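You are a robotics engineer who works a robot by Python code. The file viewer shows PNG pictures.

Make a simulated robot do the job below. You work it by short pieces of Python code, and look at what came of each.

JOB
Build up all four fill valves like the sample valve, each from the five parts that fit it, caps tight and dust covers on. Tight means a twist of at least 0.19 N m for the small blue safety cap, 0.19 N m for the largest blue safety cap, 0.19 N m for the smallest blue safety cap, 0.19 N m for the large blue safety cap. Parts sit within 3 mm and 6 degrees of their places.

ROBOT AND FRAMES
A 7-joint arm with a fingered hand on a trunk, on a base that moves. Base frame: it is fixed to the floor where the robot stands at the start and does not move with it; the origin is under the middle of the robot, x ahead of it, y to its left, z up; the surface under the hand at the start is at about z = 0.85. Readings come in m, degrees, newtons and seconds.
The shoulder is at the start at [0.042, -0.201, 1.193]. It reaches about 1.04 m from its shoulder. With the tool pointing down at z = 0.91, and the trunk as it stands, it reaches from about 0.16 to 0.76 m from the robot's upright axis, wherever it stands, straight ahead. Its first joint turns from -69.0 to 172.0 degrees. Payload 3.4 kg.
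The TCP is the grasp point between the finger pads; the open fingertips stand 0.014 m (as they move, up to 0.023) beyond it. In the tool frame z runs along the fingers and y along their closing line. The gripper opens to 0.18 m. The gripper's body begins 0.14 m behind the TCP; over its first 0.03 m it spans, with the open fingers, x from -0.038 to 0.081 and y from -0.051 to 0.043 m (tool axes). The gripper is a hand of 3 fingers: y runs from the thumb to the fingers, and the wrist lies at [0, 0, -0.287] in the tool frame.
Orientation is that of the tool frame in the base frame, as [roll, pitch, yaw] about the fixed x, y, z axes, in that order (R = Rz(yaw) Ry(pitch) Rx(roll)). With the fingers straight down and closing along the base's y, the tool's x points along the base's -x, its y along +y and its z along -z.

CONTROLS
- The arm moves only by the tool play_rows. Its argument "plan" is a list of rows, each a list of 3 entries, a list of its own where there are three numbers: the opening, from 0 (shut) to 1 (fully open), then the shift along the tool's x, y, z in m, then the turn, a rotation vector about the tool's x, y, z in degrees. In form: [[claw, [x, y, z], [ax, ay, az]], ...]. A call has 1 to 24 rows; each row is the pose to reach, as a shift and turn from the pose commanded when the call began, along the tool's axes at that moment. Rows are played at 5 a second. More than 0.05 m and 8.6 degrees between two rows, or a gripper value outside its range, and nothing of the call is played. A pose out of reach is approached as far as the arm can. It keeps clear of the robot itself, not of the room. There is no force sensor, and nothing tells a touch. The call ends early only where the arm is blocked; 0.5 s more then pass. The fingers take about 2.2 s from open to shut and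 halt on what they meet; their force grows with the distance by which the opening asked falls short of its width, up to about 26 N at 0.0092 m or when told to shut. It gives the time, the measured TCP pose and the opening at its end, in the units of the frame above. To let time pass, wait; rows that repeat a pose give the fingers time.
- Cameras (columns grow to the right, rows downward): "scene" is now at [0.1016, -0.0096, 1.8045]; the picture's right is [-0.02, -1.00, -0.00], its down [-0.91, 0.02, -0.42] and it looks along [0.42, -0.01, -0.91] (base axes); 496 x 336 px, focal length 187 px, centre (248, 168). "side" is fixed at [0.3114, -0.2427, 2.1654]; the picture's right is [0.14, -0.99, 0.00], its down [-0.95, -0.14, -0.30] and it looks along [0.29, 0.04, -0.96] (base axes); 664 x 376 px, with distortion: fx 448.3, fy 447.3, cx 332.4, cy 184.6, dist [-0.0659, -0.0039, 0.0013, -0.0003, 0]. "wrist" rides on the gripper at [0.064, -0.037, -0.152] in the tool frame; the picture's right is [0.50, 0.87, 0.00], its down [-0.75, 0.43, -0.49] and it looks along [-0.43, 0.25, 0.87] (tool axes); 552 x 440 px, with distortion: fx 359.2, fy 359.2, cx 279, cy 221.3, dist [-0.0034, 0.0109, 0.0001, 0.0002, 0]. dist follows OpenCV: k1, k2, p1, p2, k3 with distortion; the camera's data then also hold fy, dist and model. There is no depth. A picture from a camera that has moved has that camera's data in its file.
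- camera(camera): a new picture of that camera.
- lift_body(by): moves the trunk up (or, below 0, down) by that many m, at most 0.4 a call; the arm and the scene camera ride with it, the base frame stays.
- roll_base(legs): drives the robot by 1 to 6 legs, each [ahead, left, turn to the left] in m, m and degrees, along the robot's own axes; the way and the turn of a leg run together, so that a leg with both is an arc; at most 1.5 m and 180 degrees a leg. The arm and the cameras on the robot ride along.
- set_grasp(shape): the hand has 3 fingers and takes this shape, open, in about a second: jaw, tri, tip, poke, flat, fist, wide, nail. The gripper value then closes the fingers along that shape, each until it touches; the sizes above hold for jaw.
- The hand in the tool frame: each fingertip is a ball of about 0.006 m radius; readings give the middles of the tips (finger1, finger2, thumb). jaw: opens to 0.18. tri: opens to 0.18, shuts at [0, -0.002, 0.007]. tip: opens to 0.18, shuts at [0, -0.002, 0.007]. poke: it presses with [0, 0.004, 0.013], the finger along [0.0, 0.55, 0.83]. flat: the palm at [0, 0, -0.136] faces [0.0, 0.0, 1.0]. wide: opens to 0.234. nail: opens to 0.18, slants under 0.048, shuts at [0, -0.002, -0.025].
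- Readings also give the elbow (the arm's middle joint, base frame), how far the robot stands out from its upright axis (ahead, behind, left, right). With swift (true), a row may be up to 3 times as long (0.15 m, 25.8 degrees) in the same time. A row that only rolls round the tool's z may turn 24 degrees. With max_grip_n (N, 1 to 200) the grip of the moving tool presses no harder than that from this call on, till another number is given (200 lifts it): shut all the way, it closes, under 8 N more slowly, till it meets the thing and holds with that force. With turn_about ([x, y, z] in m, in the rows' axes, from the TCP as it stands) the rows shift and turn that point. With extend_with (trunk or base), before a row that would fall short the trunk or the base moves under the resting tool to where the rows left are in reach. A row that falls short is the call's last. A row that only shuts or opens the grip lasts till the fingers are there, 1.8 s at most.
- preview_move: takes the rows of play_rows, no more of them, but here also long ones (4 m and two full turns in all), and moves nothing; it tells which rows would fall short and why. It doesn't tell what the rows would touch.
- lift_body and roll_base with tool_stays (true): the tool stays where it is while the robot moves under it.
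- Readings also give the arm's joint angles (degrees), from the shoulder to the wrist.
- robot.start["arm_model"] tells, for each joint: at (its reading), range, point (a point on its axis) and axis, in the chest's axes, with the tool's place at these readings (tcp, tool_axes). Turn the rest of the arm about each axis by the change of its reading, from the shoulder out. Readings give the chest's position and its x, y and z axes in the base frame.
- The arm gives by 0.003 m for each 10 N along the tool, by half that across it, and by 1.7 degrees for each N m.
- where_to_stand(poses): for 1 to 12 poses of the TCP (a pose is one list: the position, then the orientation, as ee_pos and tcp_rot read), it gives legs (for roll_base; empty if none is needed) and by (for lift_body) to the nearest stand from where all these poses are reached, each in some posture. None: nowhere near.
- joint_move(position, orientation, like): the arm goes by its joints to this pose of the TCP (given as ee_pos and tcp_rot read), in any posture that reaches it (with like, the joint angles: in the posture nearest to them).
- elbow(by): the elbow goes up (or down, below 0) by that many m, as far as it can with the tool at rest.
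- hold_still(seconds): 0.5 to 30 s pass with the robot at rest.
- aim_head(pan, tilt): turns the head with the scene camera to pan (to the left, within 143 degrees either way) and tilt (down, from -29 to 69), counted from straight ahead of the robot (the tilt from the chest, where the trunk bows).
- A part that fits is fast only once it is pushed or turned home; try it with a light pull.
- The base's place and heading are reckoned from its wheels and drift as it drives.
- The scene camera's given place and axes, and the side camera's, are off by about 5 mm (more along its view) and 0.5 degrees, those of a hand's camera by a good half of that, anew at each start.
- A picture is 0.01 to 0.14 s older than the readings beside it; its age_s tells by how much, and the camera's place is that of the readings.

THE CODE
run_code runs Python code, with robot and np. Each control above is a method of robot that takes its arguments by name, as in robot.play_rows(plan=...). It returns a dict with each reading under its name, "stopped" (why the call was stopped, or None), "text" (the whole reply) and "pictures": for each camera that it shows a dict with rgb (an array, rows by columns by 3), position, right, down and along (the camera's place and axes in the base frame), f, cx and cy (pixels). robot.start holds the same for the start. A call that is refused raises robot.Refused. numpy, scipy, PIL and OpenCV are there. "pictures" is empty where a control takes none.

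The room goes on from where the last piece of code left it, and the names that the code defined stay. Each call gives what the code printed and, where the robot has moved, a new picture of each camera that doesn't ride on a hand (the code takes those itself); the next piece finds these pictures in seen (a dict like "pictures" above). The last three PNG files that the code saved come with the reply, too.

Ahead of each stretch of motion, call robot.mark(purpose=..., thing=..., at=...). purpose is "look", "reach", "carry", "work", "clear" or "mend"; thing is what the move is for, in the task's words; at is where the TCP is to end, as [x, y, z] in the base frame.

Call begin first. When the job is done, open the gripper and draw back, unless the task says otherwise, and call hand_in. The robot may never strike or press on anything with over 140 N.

Request:
begin()

```text
The code runs in /workdir/runs/start0.
clock: 0.0
ee_pos: [0.4812, -0.2101, 1.0914]
tcp_rot: [179.9, -0.1, 180.0]
opening: 0.18
shape: jaw
fingertips: [[0.0835, 0.0477, 0.0064], [-0.0832, 0.0483, 0.0064], [0.0, -0.0955, 0.0066]]
joint angles: [98.5, 50.3, -67.1, 100.2, -82.2, 115.3, 142.2]
elbow: [0.3098, -0.4804, 1.225]
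trunk travel left (down, up): [-0.3, 0.242]
robot x, y, heading: [0.0003, 0.0018, 0.1]
stands out: [0.59, 0.256, 0.238, 0.566]
chest position: [0.0255, -0.0041, 1.1939]
chest axes: [[0.9972, 0.0003, -0.0752], [0.0, 1.0, 0.0046], [0.0752, -0.0046, 0.9972]]
head pan, tilt: [-1.3, 65.2]
at 0 s; pictures: scene, side
```

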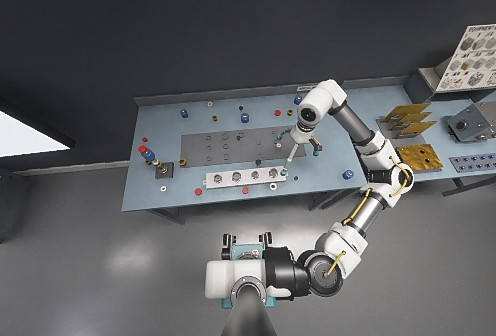

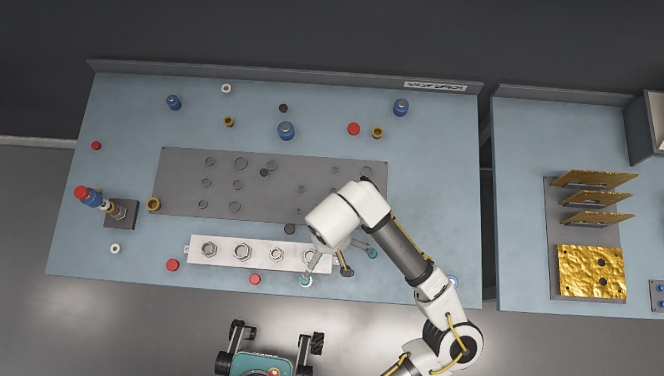

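```python
import numpy as np, cv2, json
from PIL import Image
st=robot.start
print(st.keys())
for k,v in st.items():
    if k not in('pictures','text'): print(k, v)
for n,p in st['pictures'].items():
    print(n,{k:(v if k!='rgb' else v.shape) for k,v in p.items()})
def save(img,name,s=1,box=None,interp=cv2.INTER_CUBIC):
    if box is not None:
        x0,y0,x1,y1=box; img=img[y0:y1,x0:x1]
    img=cv2.resize(np.ascontiguousarray(img),None,fx=s,fy=s,interpolation=interp)
    Image.fromarray(img.astype(np.uint8)).save(name)
r=robot.camera(camera='wrist')
print(r.keys()); print(r['text'])
w0=r['pictures']['wrist']
print({k:(v if k!='rgb' else v.shape) for k,v in w0.items()})
save(st['pictures']['side']['rgb'],'a.png',3,(30,50,500,330))
save(st['pictures']['scene']['rgb'],'b.png',5,(110,80,380,220))
save(w0['rgb'],'c.png',2)
```

```text
dict_keys(['stopped', 'text', 'clock', 'ee_pos', 'tcp_rot', 'opening', 'shape', 'fingertips', 'joint angles', 'elbow', 'trunk travel left (down, up)', 'robot x, y, heading', 'stands out', 'chest position', 'chest axes', 'head pan, tilt', 'pictures', 'arm_model'])
stopped None
clock 0.0
ee_pos [0.4812, -0.2101, 1.0914]
tcp_rot [179.9, -0.1, 180.0]
opening 0.18
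shape jaw
fingertips [[0.0835, 0.0477, 0.0064], [-0.0832, 0.0483, 0.0064], [0.0, -0.0955, 0.0066]]
joint angles [98.5, 50.3, -67.1, 100.2, -82.2, 115.3, 142.2]
elbow [0.3098, -0.4804, 1.225]
trunk travel left (down, up) [-0.3, 0.242]
robot x, y, heading [0.0003, 0.0018, 0.1]
stands out [0.59, 0.256, 0.238, 0.566]
chest position [0.0255, -0.0041, 1.1939]
chest axes [[0.9972, 0.0003, -0.0752], [0.0, 1.0, 0.0046], [0.0752, -0.0046, 0.9972]]
head pan, tilt [-1.3, 65.2]
arm_model {'at': [98.47, 50.29, -67.06, 100.23, -82.25, 115.34, 142.19], 'range': [[-66.0, 170.0], [-23.0, 147.0], [-147.0, 147.0], [2.0, 144.0], [-164.0, 164.0], [-115.0, 115.0], [-172.0, 172.0]], 'point': [[0.0161, -0.1206, 0.0009], [0.016, -0.1955, 0.0013], [0.0889, -0.2843, 0.0128], [0.2796, -0.4725, 0.0553], [0.3623, -0.4119, 0.114], [0.4355, -0.1979, 0.2216], [0.4398, -0.1983, 0.1667]], 'axis': [[-0.0003, -1.0, 0.0046], [0.1504, -0.0046, -0.9886], [0.6313, -0.7691, 0.0996], [-0.435, -0.2449, 0.8665], [0.5196, 0.7176, 0.4637], [-0.7873, 0.613, -0.0664], [0.0775, -0.0083, -0.997]], 'slides': [False, False, False, False, False, False, False], 'tcp': [0.4578, -0.2003, -0.0648], 'tool_axes': [[-0.997, -0.0001, -0.0775], [0.0005, 1.0, -0.0083], [0.0775, -0.0083, -0.997]]}
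scene {'position': array([ 0.1016, -0.0096,  1.8045]), 'right': array([-0.0222, -0.9997, -0.0045]), 'down': array([-0.9086,  0.0221, -0.417 ]), 'along': array([ 0.417 , -0.0052, -0.9089]), 'f': 186.8, 'cx': 248.0, 'cy': 168.0, 'age_s': 0.042, 'rgb': (336, 496, 3)}
wrist {'position': array([ 0.4172, -0.2472,  1.2445]), 'right': array([-0.4997,  0.8662,  0.0016]), 'down': array([0.7537, 0.434 , 0.4934]), 'along': array([ 0.4268,  0.2478, -0.8697]), 'f': 359.2, 'cx': 279.0, 'cy': 221.3, 'fy': 359.2, 'dist': array([-0.0034,  0.0109,  0.0001,  0.0002,  0.    ]), 'model': 'radial', 'age_s': 0.03, 'rgb': (440, 552, 3)}
side {'position': array([ 0.3114, -0.2427,  2.1654]), 'right': array([ 0.1431, -0.9897,  0.    ]), 'down': array([-0.9452, -0.1367, -0.2964]), 'along': array([ 0.2934,  0.0424, -0.9551]), 'f': 448.3, 'cx': 332.4, 'cy': 184.6, 'fy': 447.3, 'dist': array([-0.0659, -0.0039,  0.0013, -0.0003,  0.    ]), 'model': 'radial', 'age_s': 0.039, 'rgb': (376, 664, 3)}
dict_keys(['stopped', 'text', 'taken', 'pictures'])
taken
{'position': array([ 0.4172, -0.2472,  1.2445]), 'right': array([-0.4997,  0.8662,  0.0016]), 'down': array([0.7537, 0.434 , 0.4934]), 'along': array([ 0.4268,  0.2478, -0.8697]), 'f': 359.2, 'cx': 279.0, 'cy': 221.3, 'fy': 359.2, 'dist': array([-0.0034,  0.0109,  0.0001,  0.0002,  0.    ]), 'model': 'radial', 'age_s': 0.03, 'rgb': (440, 552, 3)}
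at 0 s; pictures: a.png, b.png, c.png
```

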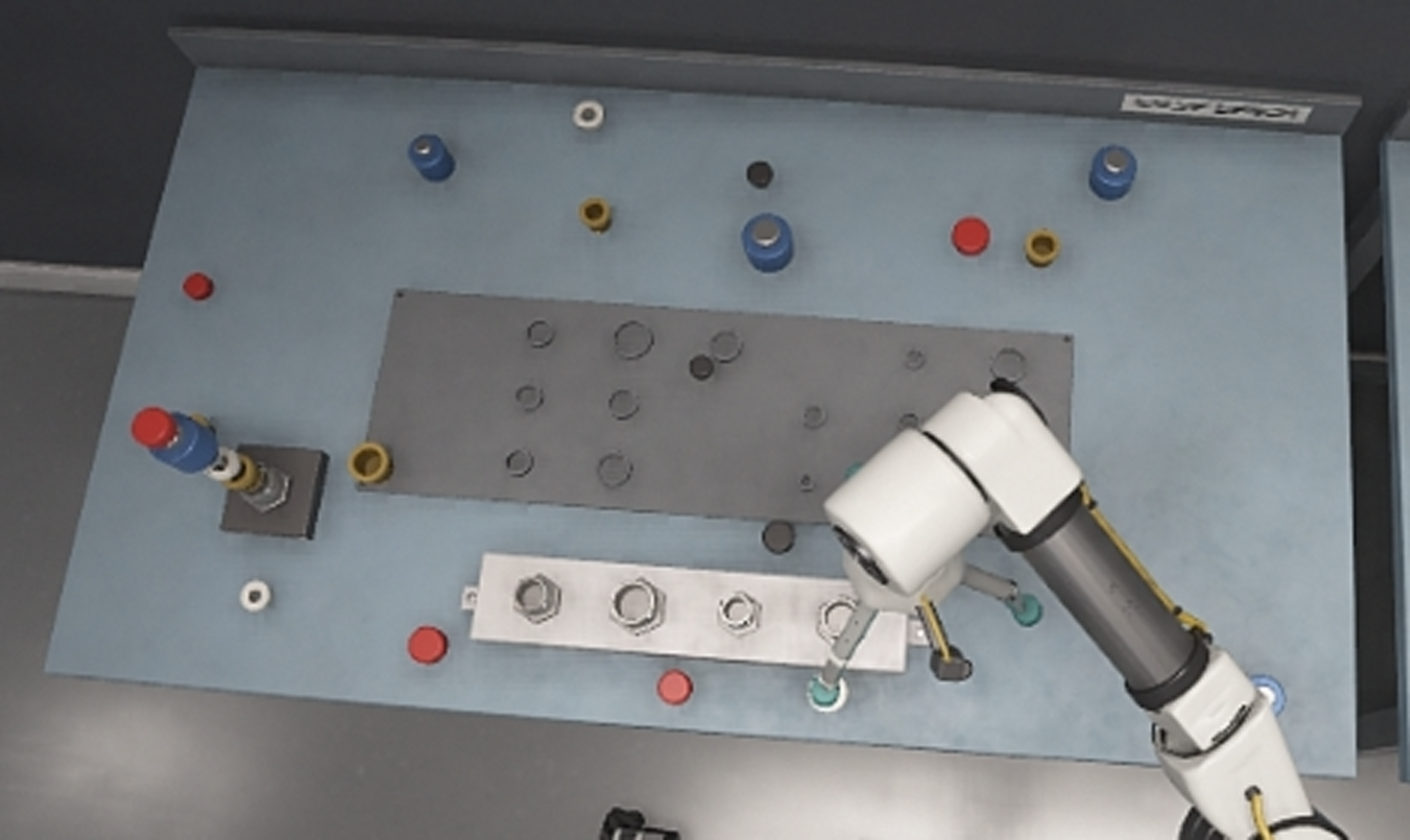

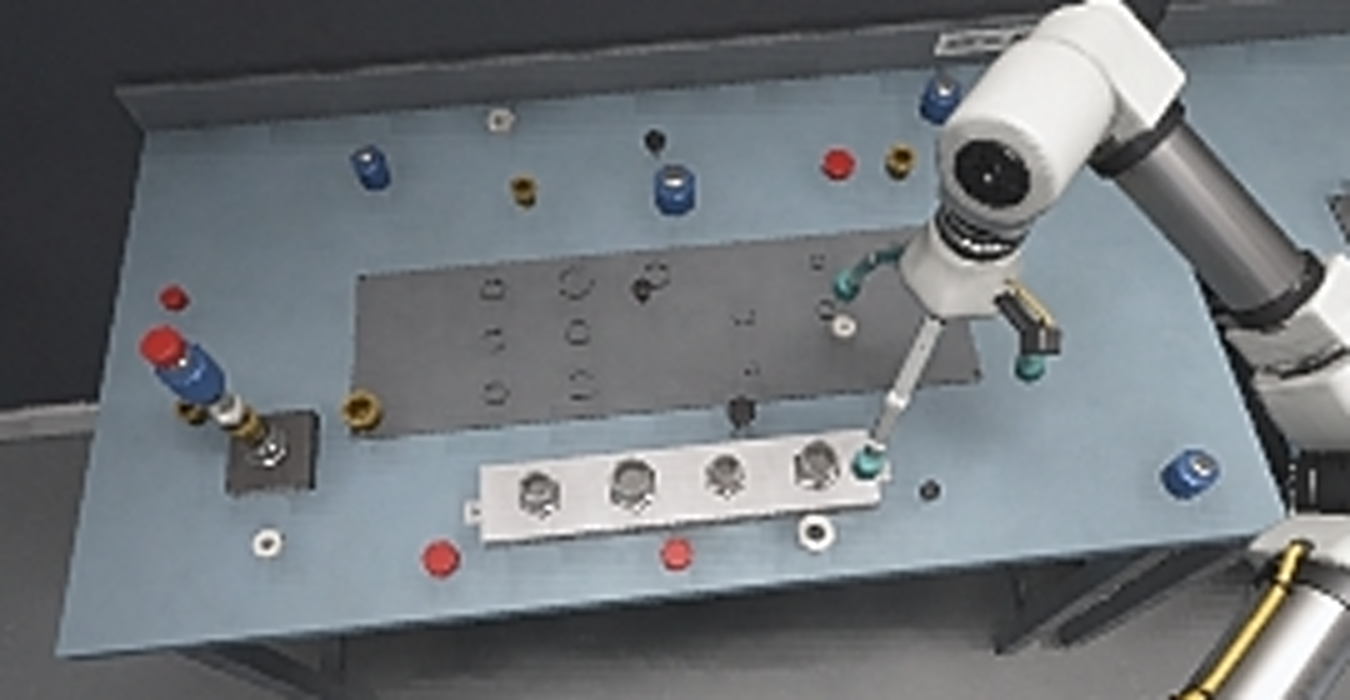

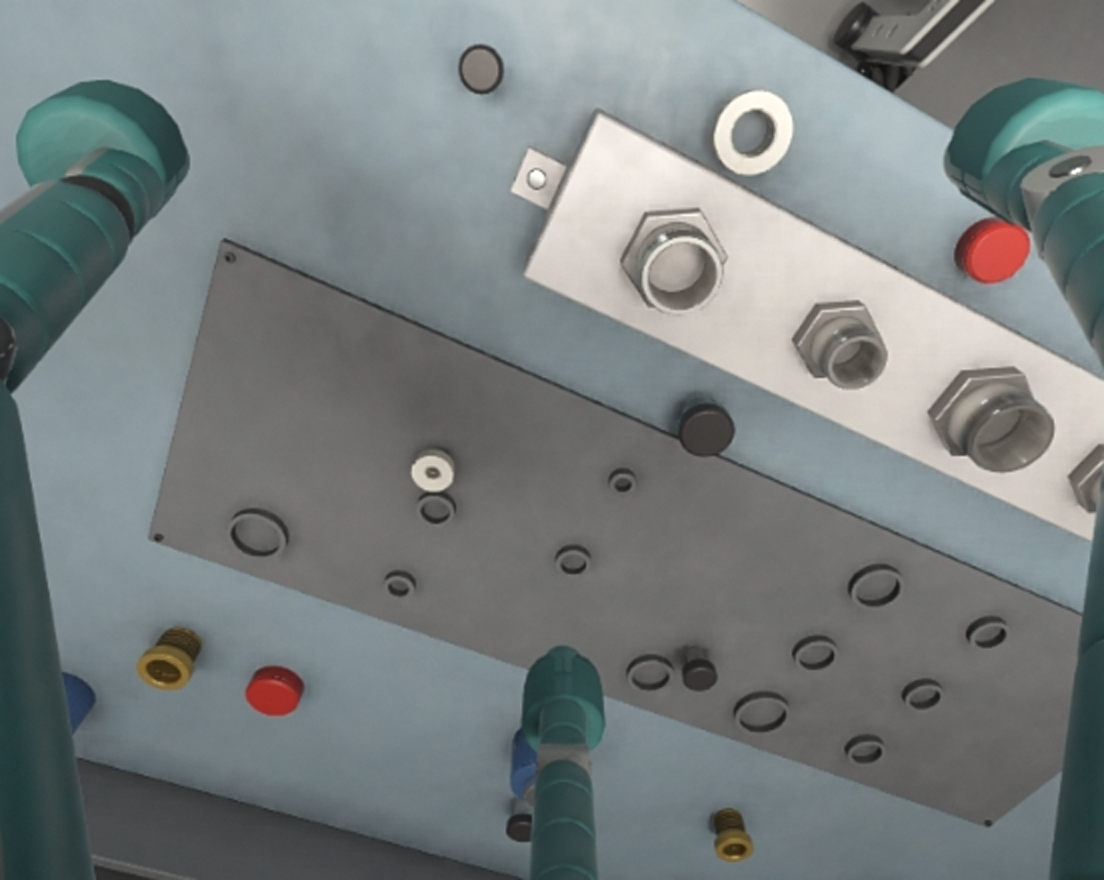

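```python
S0=st['pictures']['side']; C0=st['pictures']['scene']
save(S0['rgb'],'a.png',12,(62,170,172,262),cv2.INTER_LANCZOS4)
save(C0['rgb'],'b.png',20,(130,135,195,195),cv2.INTER_LANCZOS4)
save(w0['rgb'],'c.png',4,(210,0,552,260),cv2.INTER_LANCZOS4)
```

```text
at 0 s; pictures: a.png, b.png, c.png
```

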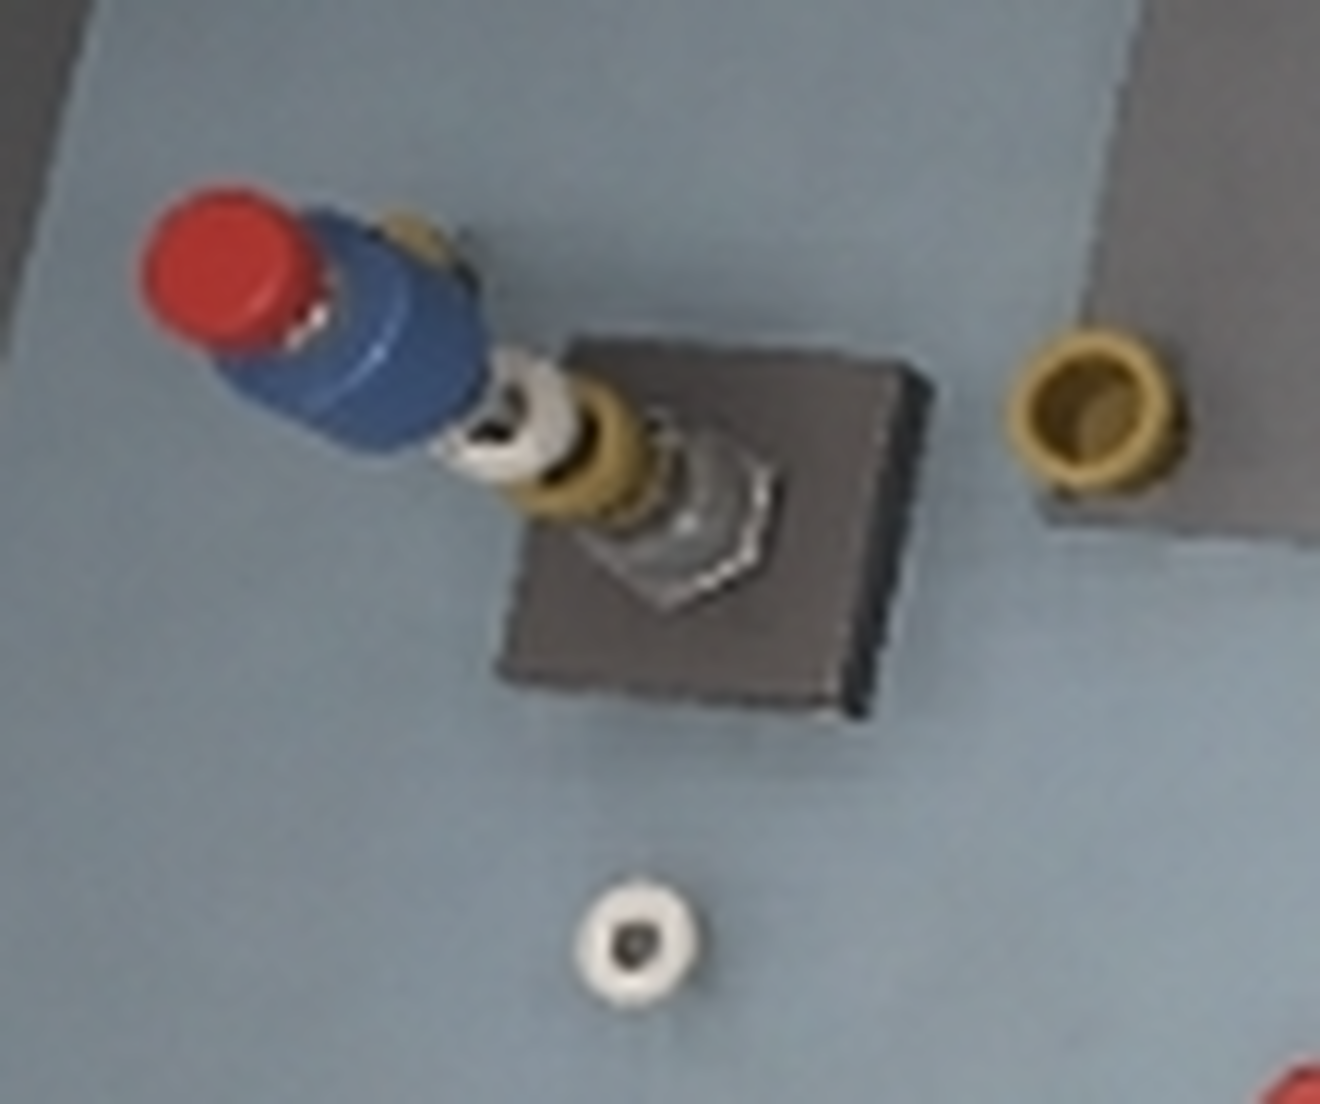

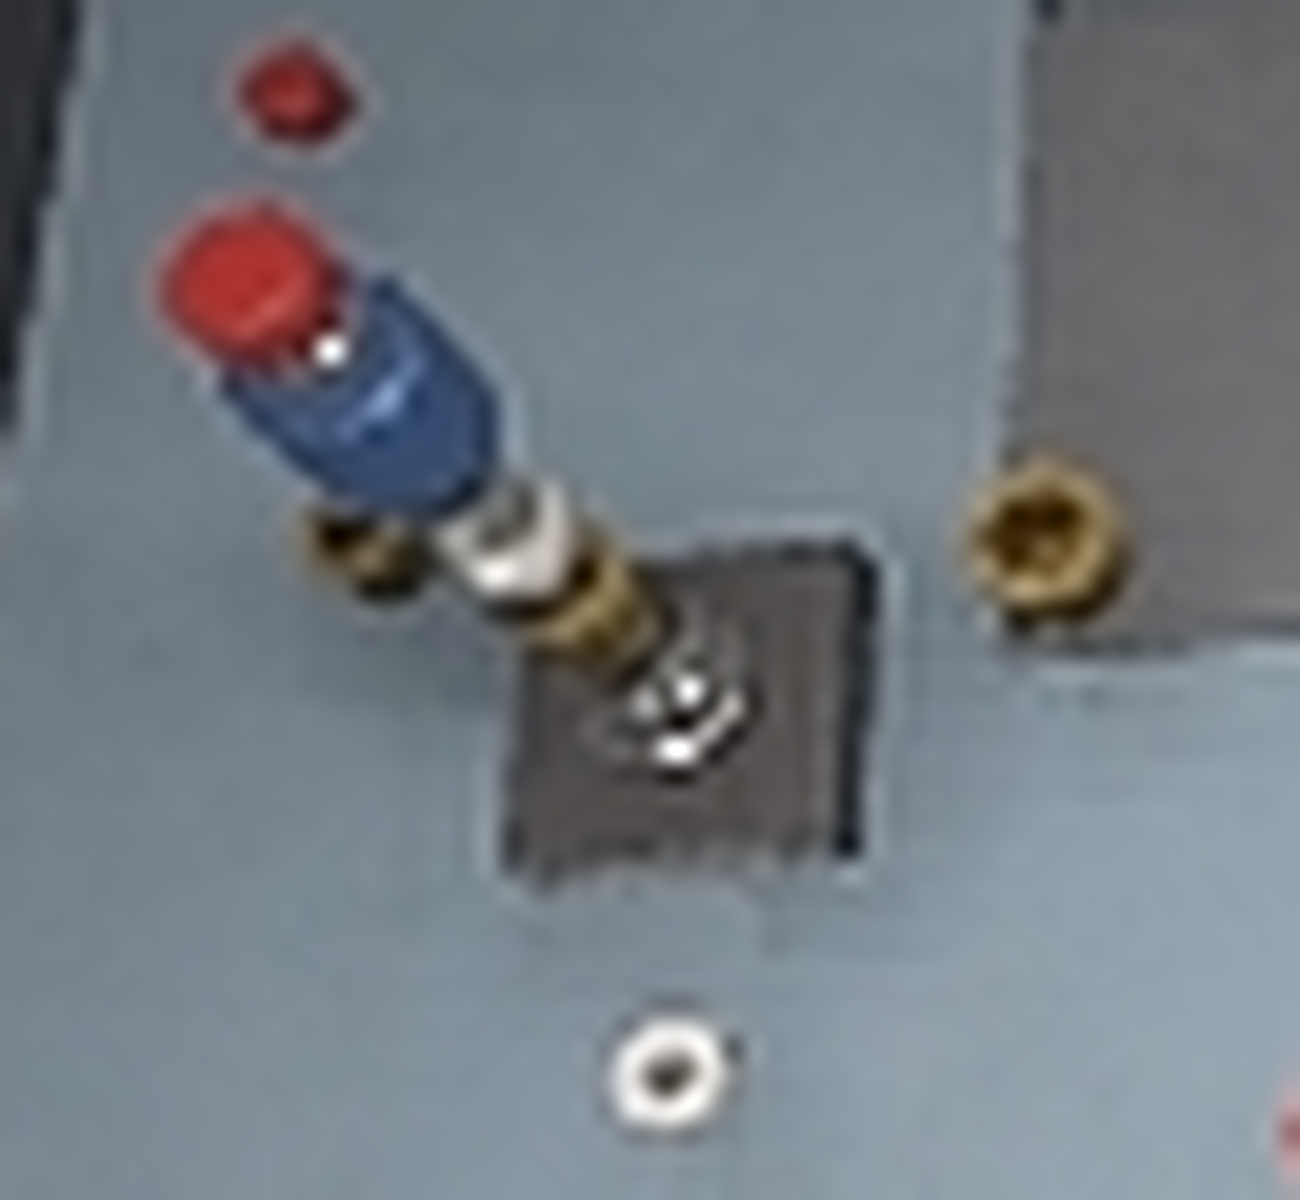

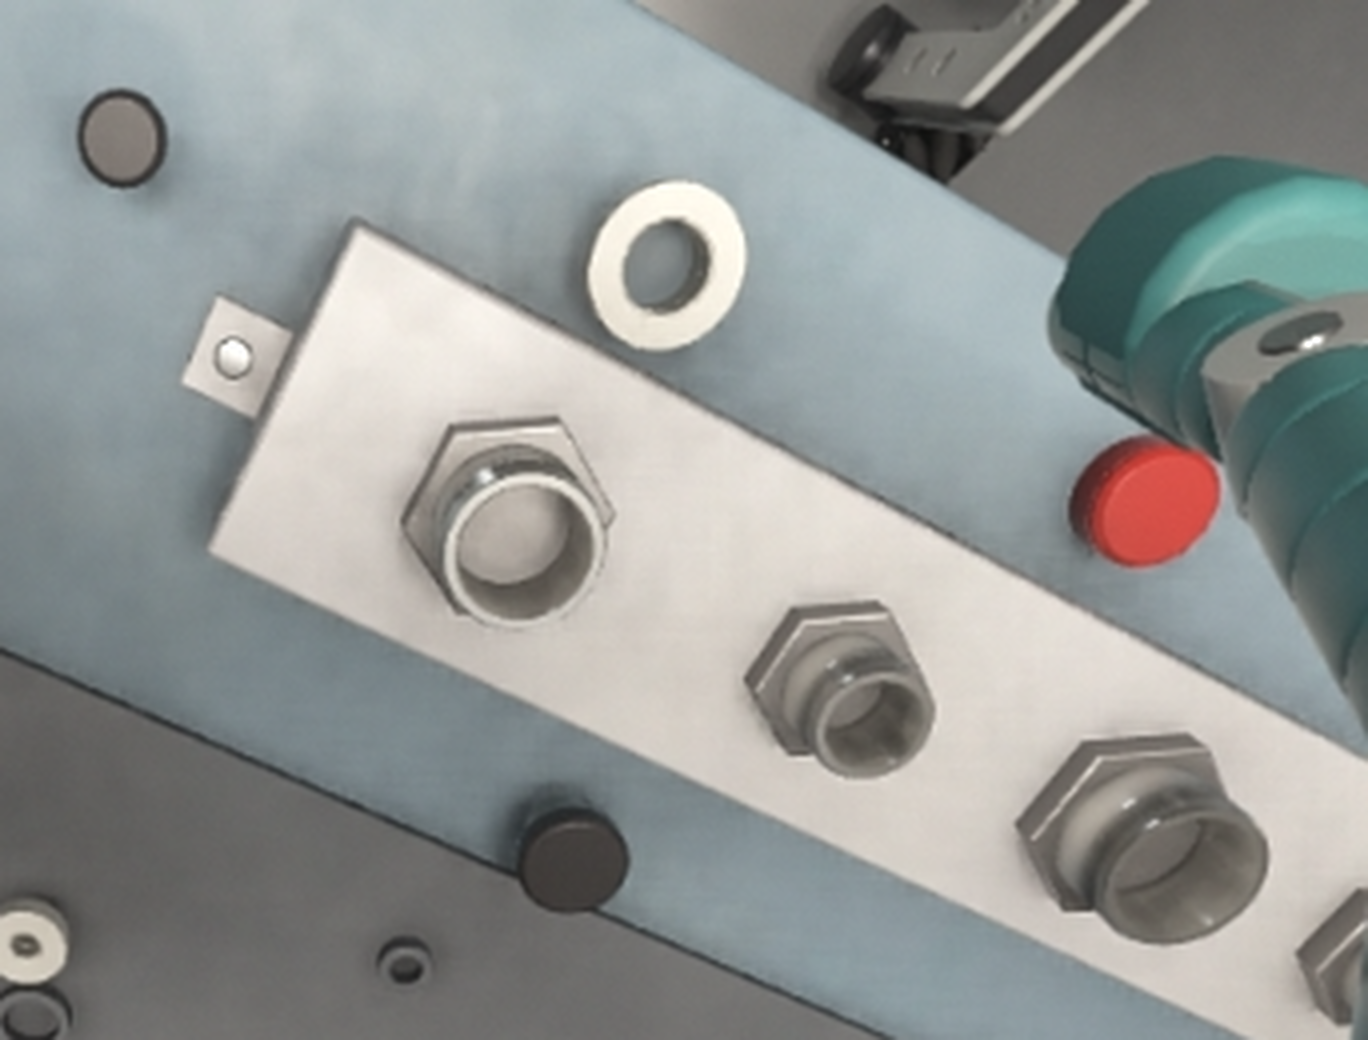

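```python
from scipy.spatial.transform import Rotation as Rot
from scipy.optimize import least_squares
def K(p): return np.array([[p['f'],0,p['cx']],[0,p.get('fy',p['f']),p['cy']],[0,0,1.]])
def Rc(p):
    M=np.array([p['right'],p['down'],p['along']],float)
    u,_,vt=np.linalg.svd(M); return u@vt
def Dc(p): return np.array(p.get('dist',np.zeros(5)),float)
def proj(p,X):
    X=np.atleast_2d(np.array(X,float)); Xc=(X-p['position'])@Rc(p).T
    uv,_=cv2.projectPoints(Xc,np.zeros(3),np.zeros(3),K(p),Dc(p)); return uv.reshape(-1,2)
def ray(p,uv):
    n=cv2.undistortPoints(np.array(uv,float).reshape(-1,1,2),K(p),Dc(p)).reshape(-1,2)
    d=np.c_[n,np.ones(len(n))]@Rc(p); return d/np.linalg.norm(d,axis=1,keepdims=True)
def onz(p,uv,z):
    d=ray(p,uv); t=(z-p['position'][2])/d[:,2]; return (p['position']+d*t[:,None]).squeeze()
def tri(obs):
    A=np.zeros((3,3));b=np.zeros(3)
    for p,uv in obs:
        d=ray(p,uv)[0];M=np.eye(3)-np.outer(d,d);A+=M;b+=M@p['position']
    X=np.linalg.solve(A,b)
    return X,[np.round(proj(p,X)[0]-np.array(uv),1) for p,uv in obs]
np.set_printoptions(precision=4,suppress=True,linewidth=160)
def s_(x,y): return ((x+.5)/3-.5+30,(y+.5)/3-.5+50)
def c_(x,y): return ((x+.5)/5-.5+110,(y+.5)/5-.5+80)
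def w_(x,y): return ((x+.5)/2-.5,(y+.5)/2-.5)
pts={
'matFR':[(S0,s_(1067,339)),(w0,w_(158,537))],
'matFL':[(S0,s_(400,294)),(w0,w_(988,823)),(C0,c_(362,278))],
'matNR':[(w0,w_(230,257)),(C0,c_(976,376))],
'redA':[(S0,s_(970,235)),(w0,w_(274,694)),(C0,c_(838,161))],
'brassA':[(S0,s_(1043,244)),(w0,w_(166,668)),(C0,c_(901,157))],
'brassB':[(S0,s_(595,211)),(w0,w_(733,848)),(C0,c_(523,187))],
'pinA':[(S0,s_(701,367)),(w0,w_(699,676)),(C0,c_(642,288))],
'pinB':[(S0,s_(778,537)),(w0,w_(707,431)),(C0,c_(741,410))],
'pinC':[(w0,w_(481,68)),(C0,c_(930,490))],
'pinD':[(S0,s_(760,173)),(w0,w_(521,828)),(C0,c_(654,139))],
'ringA':[(w0,w_(753,132)),(C0,c_(816,533))],
'ringB':[(w0,w_(432,472)),(C0,c_(844,326))],
'redB':[(S0,s_(674,687)),(w0,w_(997,252)),(C0,c_(677,553))],
'body1':[(w0,w_(682,274)),(C0,c_(819,461))],
'body2':[(S0,s_(737,608)),(w0,w_(856,361)),(C0,c_(725,470))],
'body3':[(S0,s_(634,602)),(w0,w_(1011,435)),(C0,c_(632,479))],
'body4':[(S0,s_(534,594)),(C0,c_(538,490))],
'blockNR':[(S0,s_(905,671)),(w0,w_(599,111)),(C0,c_(879,503))],
'sampletop':[(S0,s_(151,427)),(C0,c_(162,344))],
}
for k,o in pts.items():
    X,e=tri(o); print(k,X,e)
```

```text
matFR [ 0.811  -0.3362  0.8493] [array([-0.5, -0.2]), array([-1. , -0.6])]
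matFL [0.7519 0.3692 0.8673] [array([-3.2,  0.4]), array([-3.4,  2.8]), array([1.2, 0.8])]
matNR [ 0.5809 -0.332   0.9029] [array([2.6, 7.9]), array([1., 1.])]
redA [ 0.9163 -0.2164  0.8582] [array([-1.6, -2.2]), array([-1.9,  2.9]), array([0.8, 1.7])]
brassA [ 0.911  -0.2944  0.8712] [array([-1.5, -2.1]), array([-1.5,  2.5]), array([0.8, 1.5])]
brassB [0.8698 0.1804 0.8837] [array([-3.1, -0.4]), array([-3.,  2.]), array([1. , 0.9])]
pinA [0.7147 0.0341 0.8858] [array([-2.5, -0.5]), array([-3.5,  3.1]), array([0.9, 1.2])]
pinB [ 0.553  -0.0746  0.8846] [array([-2.,  0.]), array([-3.8,  5.8]), array([1. , 1.3])]
pinC [ 0.4466 -0.2628  0.9135] [array([4. , 8.4]), array([1.2, 0.7])]
pinD [0.9461 0.0175 0.8754] [array([-2.7, -1.7]), array([-2.1,  2. ]), array([1.1, 1.4])]
ringA [ 0.4106 -0.1451  0.8867] [array([0.9, 7.9]), array([0.9, 1. ])]
ringB [ 0.6725 -0.1962  0.8598] [array([-2.9,  5. ]), array([-0.1,  1.3])]
redB [ 0.3956 -0.0028  0.8789] [array([-1.6,  0.8]), array([-3.2,  7.4]), array([1.2, 0.9])]
body1 [ 0.4759 -0.1475  0.9223] [array([-0.2,  6.8]), array([0.6, 1. ])]
body2 [ 0.4711 -0.0529  0.9214] [array([-2.3,  1.2]), array([-5.1,  5.8]), array([1. , 0.6])]
body3 [0.4622 0.0421 0.9243] [array([-2.2,  1.2]), array([-4.8,  5.5]), array([1. , 0.6])]
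body4 [0.4654 0.1438 0.8948] [array([-1.3, -0.8]), array([0.7, 0.4])]
blockNR [ 0.4407 -0.215   0.892 ] [array([-2.1,  0.7]), array([-3. ,  8.7]), array([1.4, 0.8])]
sampletop [0.5288 0.441  1.0998] [array([-2.4, -0.5]), array([1.5, 0.3])]
at 0 s; pictures: none, as the robot has not moved
```

```python
import time
def tile(items,name,cols=4):
    h=max(i.shape[0] for i in items); w=max(i.shape[1] for i in items)
    rows=(len(items)+cols-1)//cols
    out=np.zeros((rows*(h+4),cols*(w+4),3),np.uint8)
    for k,i in enumerate(items):
        r_,c=divmod(k,cols); out[r_*(h+4):r_*(h+4)+i.shape[0],c*(w+4):c*(w+4)+i.shape[1]]=i
    Image.fromarray(out).save(name)
def crop(img,c,half,s):
    M=np.array([[s,0,-(c[0]-half)*s],[0,s,-(c[1]-half)*s]],float)
    return cv2.warpAffine(np.ascontiguousarray(img),M,(int(2*half*s),int(2*half*s)),flags=cv2.INTER_LANCZOS4)
tile([crop(w0['rgb'],c,36,5) for c in [(84,330),(137,345),(349,334),(366,417),(216,238),(262,400),(353,214),(283,345),(50,75),(520,75),(376,66),(240,34)]],'a.png')
tile([crop(S0['rgb'],c,16,11) for c in [(174,102),(226,88),(228,121),(283,108),(286,130),(353,128),(377,132),(401,107),(96,145),(153,204),(115,248),(172,265),(255,279),(305,280),(372,253),(452,281)]],'b.png')
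```

```text
at 0 s; pictures: a.png, b.png
```

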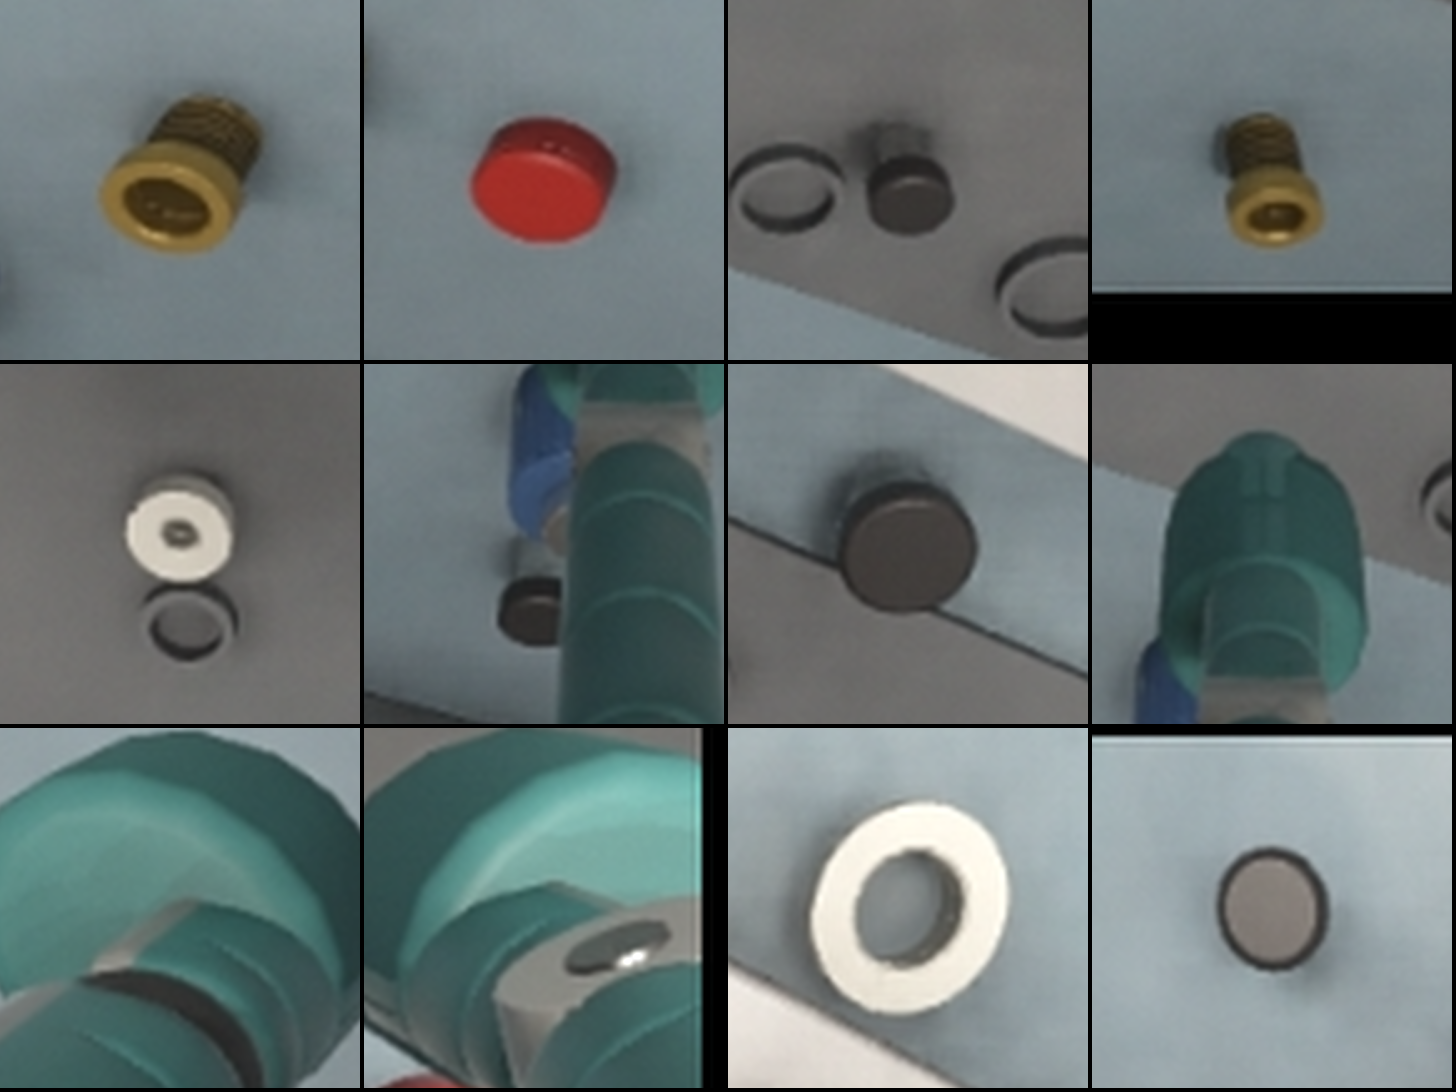

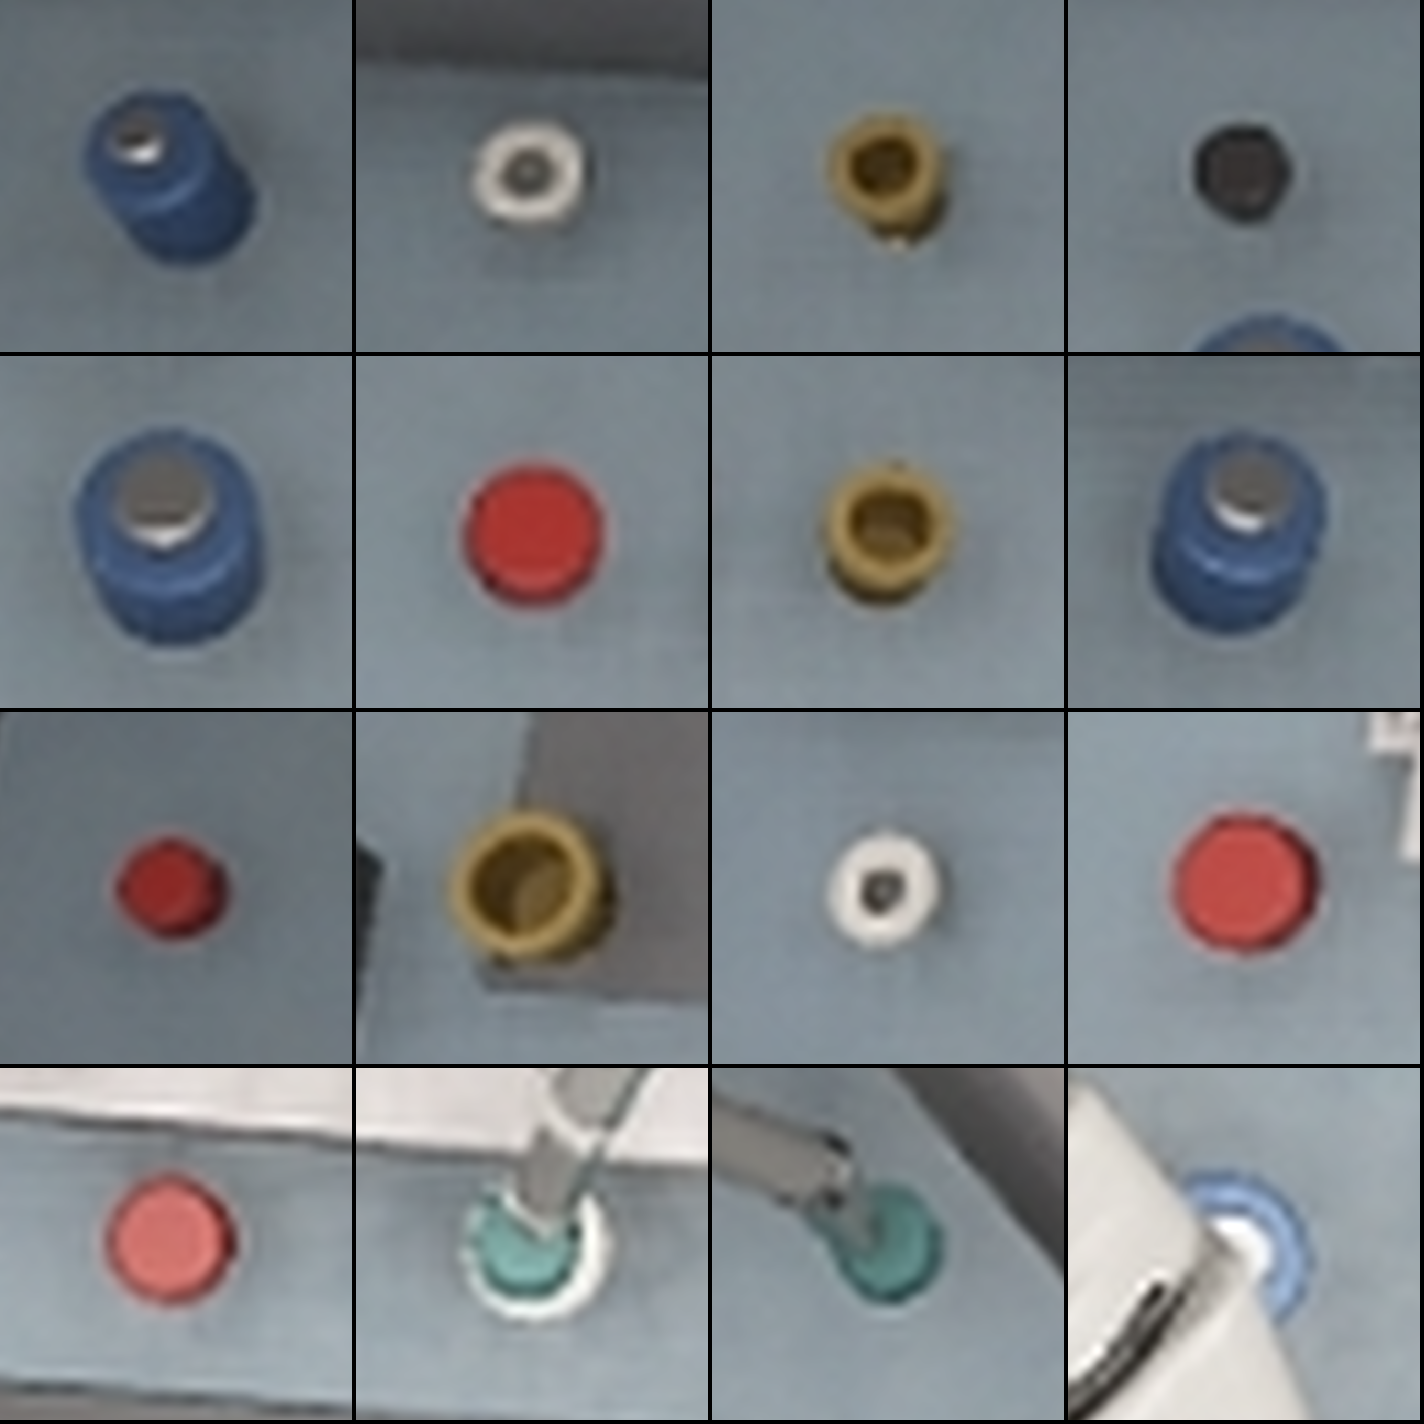

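```python
save(C0['rgb'],'a.png',5,(130,170,400,336),cv2.INTER_LANCZOS4)
save(S0['rgb'],'b.png',5,(180,270,460,376),cv2.INTER_LANCZOS4)
def adj(p,x):
    q=dict(p); R=Rot.from_rotvec(x[3:6]).as_matrix()@Rc(p)
    q['position']=p['position']+x[:3]; q['right'],q['down'],q['along']=R; return q
names={id(S0):0,id(C0):1,id(w0):2}
keys=list(pts); X0=np.array([tri(pts[k])[0] for k in keys])
sig=np.array([[.004,.004,.007,.006,.006,.006]]*2+[[.002,.002,.004,.004,.004,.004]])
def res(v):
    cams=[adj(p,v[6*i:6*i+6]) for i,p in enumerate((S0,C0,w0))]
    X=v[18:].reshape(-1,3); r=[v[:18]/sig.ravel()]
    for k,x in zip(keys,X):
        for p,uv in pts[k]: r.append((proj(cams[names[id(p)]],x)[0]-uv)/0.5)
        if k.startswith('mat'): r.append([(x[2]-0.853)/0.005])
    return np.concatenate(r)
o=least_squares(res,np.r_[np.zeros(18),X0.ravel()],loss='soft_l1')
print(o.cost,o.x[:18].reshape(3,6))
for k,x in zip(keys,o.x[18:].reshape(-1,3)): print(k,x)
S1,C1,W1=[adj(p,o.x[6*i:6*i+6]) for i,p in enumerate((S0,C0,w0))]
for nm,uv in dict(NL=(47,670),NR=(1355,775),FL=(197,68),FR=(1340,135)).items(): print(nm,onz(S1,s_(*uv),0.85))
```

```text
9.258667183211175 [[-0.0046  0.0008  0.0033  0.0039  0.0036  0.0037]
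 [ 0.     -0.0012  0.0001  0.0154 -0.0037 -0.0058]
 [ 0.0008  0.0001 -0.0081 -0.0002  0.0011  0.0009]]
matFR [ 0.7995 -0.3322  0.8543]
matFL [0.7462 0.3712 0.8565]
matNR [ 0.595  -0.3479  0.8528]
redA [ 0.9    -0.2169  0.858 ]
brassA [ 0.8946 -0.2932  0.8721]
brassB [0.8611 0.1788 0.8772]
pinA [0.7059 0.0326 0.88  ]
pinB [ 0.546  -0.0748  0.875 ]
pinC [ 0.4459 -0.2706  0.8775]
pinD [0.9331 0.0143 0.8723]
ringA [ 0.4062 -0.1469  0.8659]
ringB [ 0.6528 -0.199   0.8706]
redB [0.3888 0.0002 0.861 ]
body1 [ 0.4724 -0.1496  0.9085]
body2 [ 0.465  -0.0526  0.9122]
body3 [0.4565 0.0437 0.9129]
body4 [0.4516 0.143  0.8984]
blockNR [ 0.4348 -0.216   0.874 ]
sampletop [0.5158 0.4364 1.1051]
NL [0.3057 0.6301 0.85  ]
NR [ 0.4019 -0.6564  0.85  ]
FL [0.9859 0.6844 0.85  ]
FR [ 1.0847 -0.6047  0.85  ]
at 0 s; pictures: a.png, b.png
```

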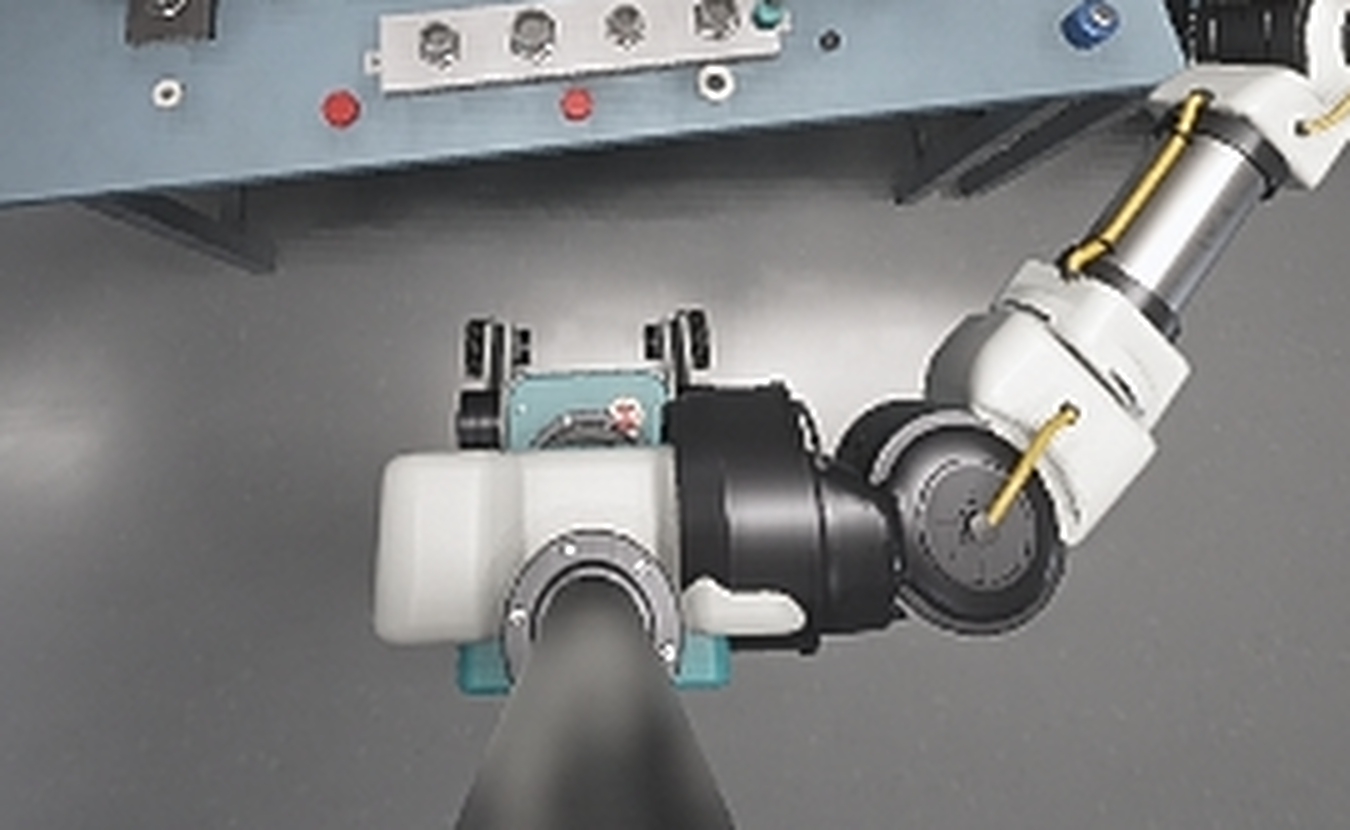

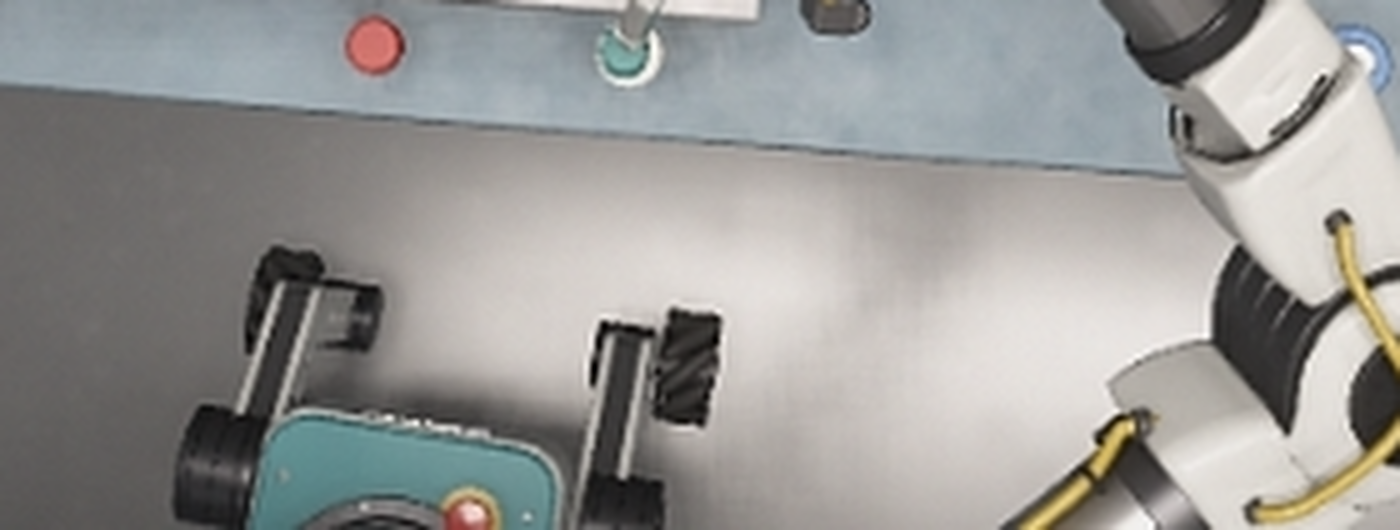

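```python
P={}
def add(k,p,uv,z): P[k]=onz(p,uv,z)
add('bushA',S1,s_(1043,244),0.878); add('bushB',S1,s_(595,211),0.878); add('bushC',S1,s_(369,462),0.878); add('bushD',C1,(130+352/20,135+540/20),0.878)
add('ringA',W1,w_(753,132),0.862); add('ringB',W1,w_(432,472),0.865); add('ringC',S1,s_(588,114),0.862); add('ringD',S1,s_(255,595),0.862)
add('pinA',S1,s_(701,367),0.878); add('pinB',S1,s_(778,537),0.876); add('pinC',W1,w_(481,68),0.876); add('pinD',S1,s_(760,173),0.876)
add('capA',S1,s_(423,146),0.92); add('capB',S1,s_(766,229),0.92); add('capC',S1,s_(1115,158),0.92); add('capD',C1,c_(1201,463),0.92)
add('redA',S1,s_(970,235),0.862); add('redB',S1,s_(674,687),0.862); add('redC',S1,s_(426,645),0.862); add('redD',S1,s_(197,286),0.862)
for k in('body1','body2','body3'): P[k]=o.x[18:].reshape(-1,3)[keys.index(k)]
add('body4',S1,s_(534,594),0.912)
P['sample']=o.x[18:].reshape(-1,3)[keys.index('sampletop')]
for k,v in P.items():
    ws=robot.where_to_stand(poses=[[v[0],v[1],v[2],180,0,180]])
    print(k,v,{a:b for a,b in ws.items() if a not in('text','pictures','stopped')})
print(ws['text'])
```

```text
bushA [ 0.8918 -0.2938  0.878 ] {'legs': [[0.225, 0.0, 0.0]], 'by': -0.1}
bushB [0.8609 0.1784 0.878 ] {'legs': [[0.225, 0.15, 0.0]], 'by': -0.1}
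bushC [0.5585 0.3451 0.878 ] {'legs': [[0.075, 0.15, 0.0]], 'by': 0.0}
bushD [0.5625 0.5324 0.878 ] {'legs': [[0.225, 0.225, 0.0]], 'by': 0.0}
ringA [ 0.4061 -0.1459  0.862 ] {'legs': [], 'by': 0.0}
ringB [ 0.6564 -0.1983  0.865 ] {'legs': [], 'by': -0.1}
ringC [0.9814 0.2173 0.862 ] {'legs': [[0.225, 0.225, 0.0], [0.0, 0.0, 30.0]], 'by': -0.1}
ringD [0.4118 0.4314 0.862 ] {'legs': [[0.075, 0.15, 0.0]], 'by': 0.0}
pinA [0.706  0.0333 0.878 ] {'legs': [[0.075, 0.0, 0.0]], 'by': -0.1}
pinB [ 0.5452 -0.0747  0.876 ] {'legs': [], 'by': 0.0}
pinC [ 0.446  -0.2707  0.876 ] {'legs': [], 'by': 0.0}
pinD [0.9305 0.0139 0.876 ] {'legs': [[0.225, 0.075, 0.0], [0.0, 0.0, 15.0]], 'by': -0.1}
capA [0.8907 0.3613 0.92  ] {'legs': [[0.225, 0.225, 0.0], [0.0, 0.0, 30.0]], 'by': 0.0}
capB [ 0.8481 -0.0123  0.92  ] {'legs': [[0.225, 0.075, 0.0]], 'by': 0.0}
capC [ 0.9803 -0.3545  0.92  ] {'legs': [[0.3, -0.15, 0.0]], 'by': -0.1}
capD [ 0.4517 -0.5386  0.92  ] {'legs': [], 'by': 0.0}
redA [ 0.8979 -0.2167  0.862 ] {'legs': [[0.225, 0.0, 0.0]], 'by': -0.1}
redB [0.3885 0.0004 0.862 ] {'legs': [], 'by': 0.0}
redC [0.3908 0.2483 0.862 ] {'legs': [], 'by': 0.0}
redD [0.7224 0.591  0.862 ] {'legs': [[0.15, 0.525, 0.0]], 'by': 0.0}
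body1 [ 0.4724 -0.1496  0.9085] {'legs': [], 'by': 0.0}
body2 [ 0.465  -0.0526  0.9122] {'legs': [], 'by': 0.0}
body3 [0.4565 0.0437 0.9129] {'legs': [], 'by': 0.0}
body4 [0.4502 0.1392 0.912 ] {'legs': [], 'by': 0.0}
sample [0.5158 0.4364 1.1051] {'legs': [[0.15, 0.15, 0.0]], 'by': 0.1}
legs: [[0.15, 0.15, 0.0]]
by: 0.1
at 0 s; pictures: scene, side
```

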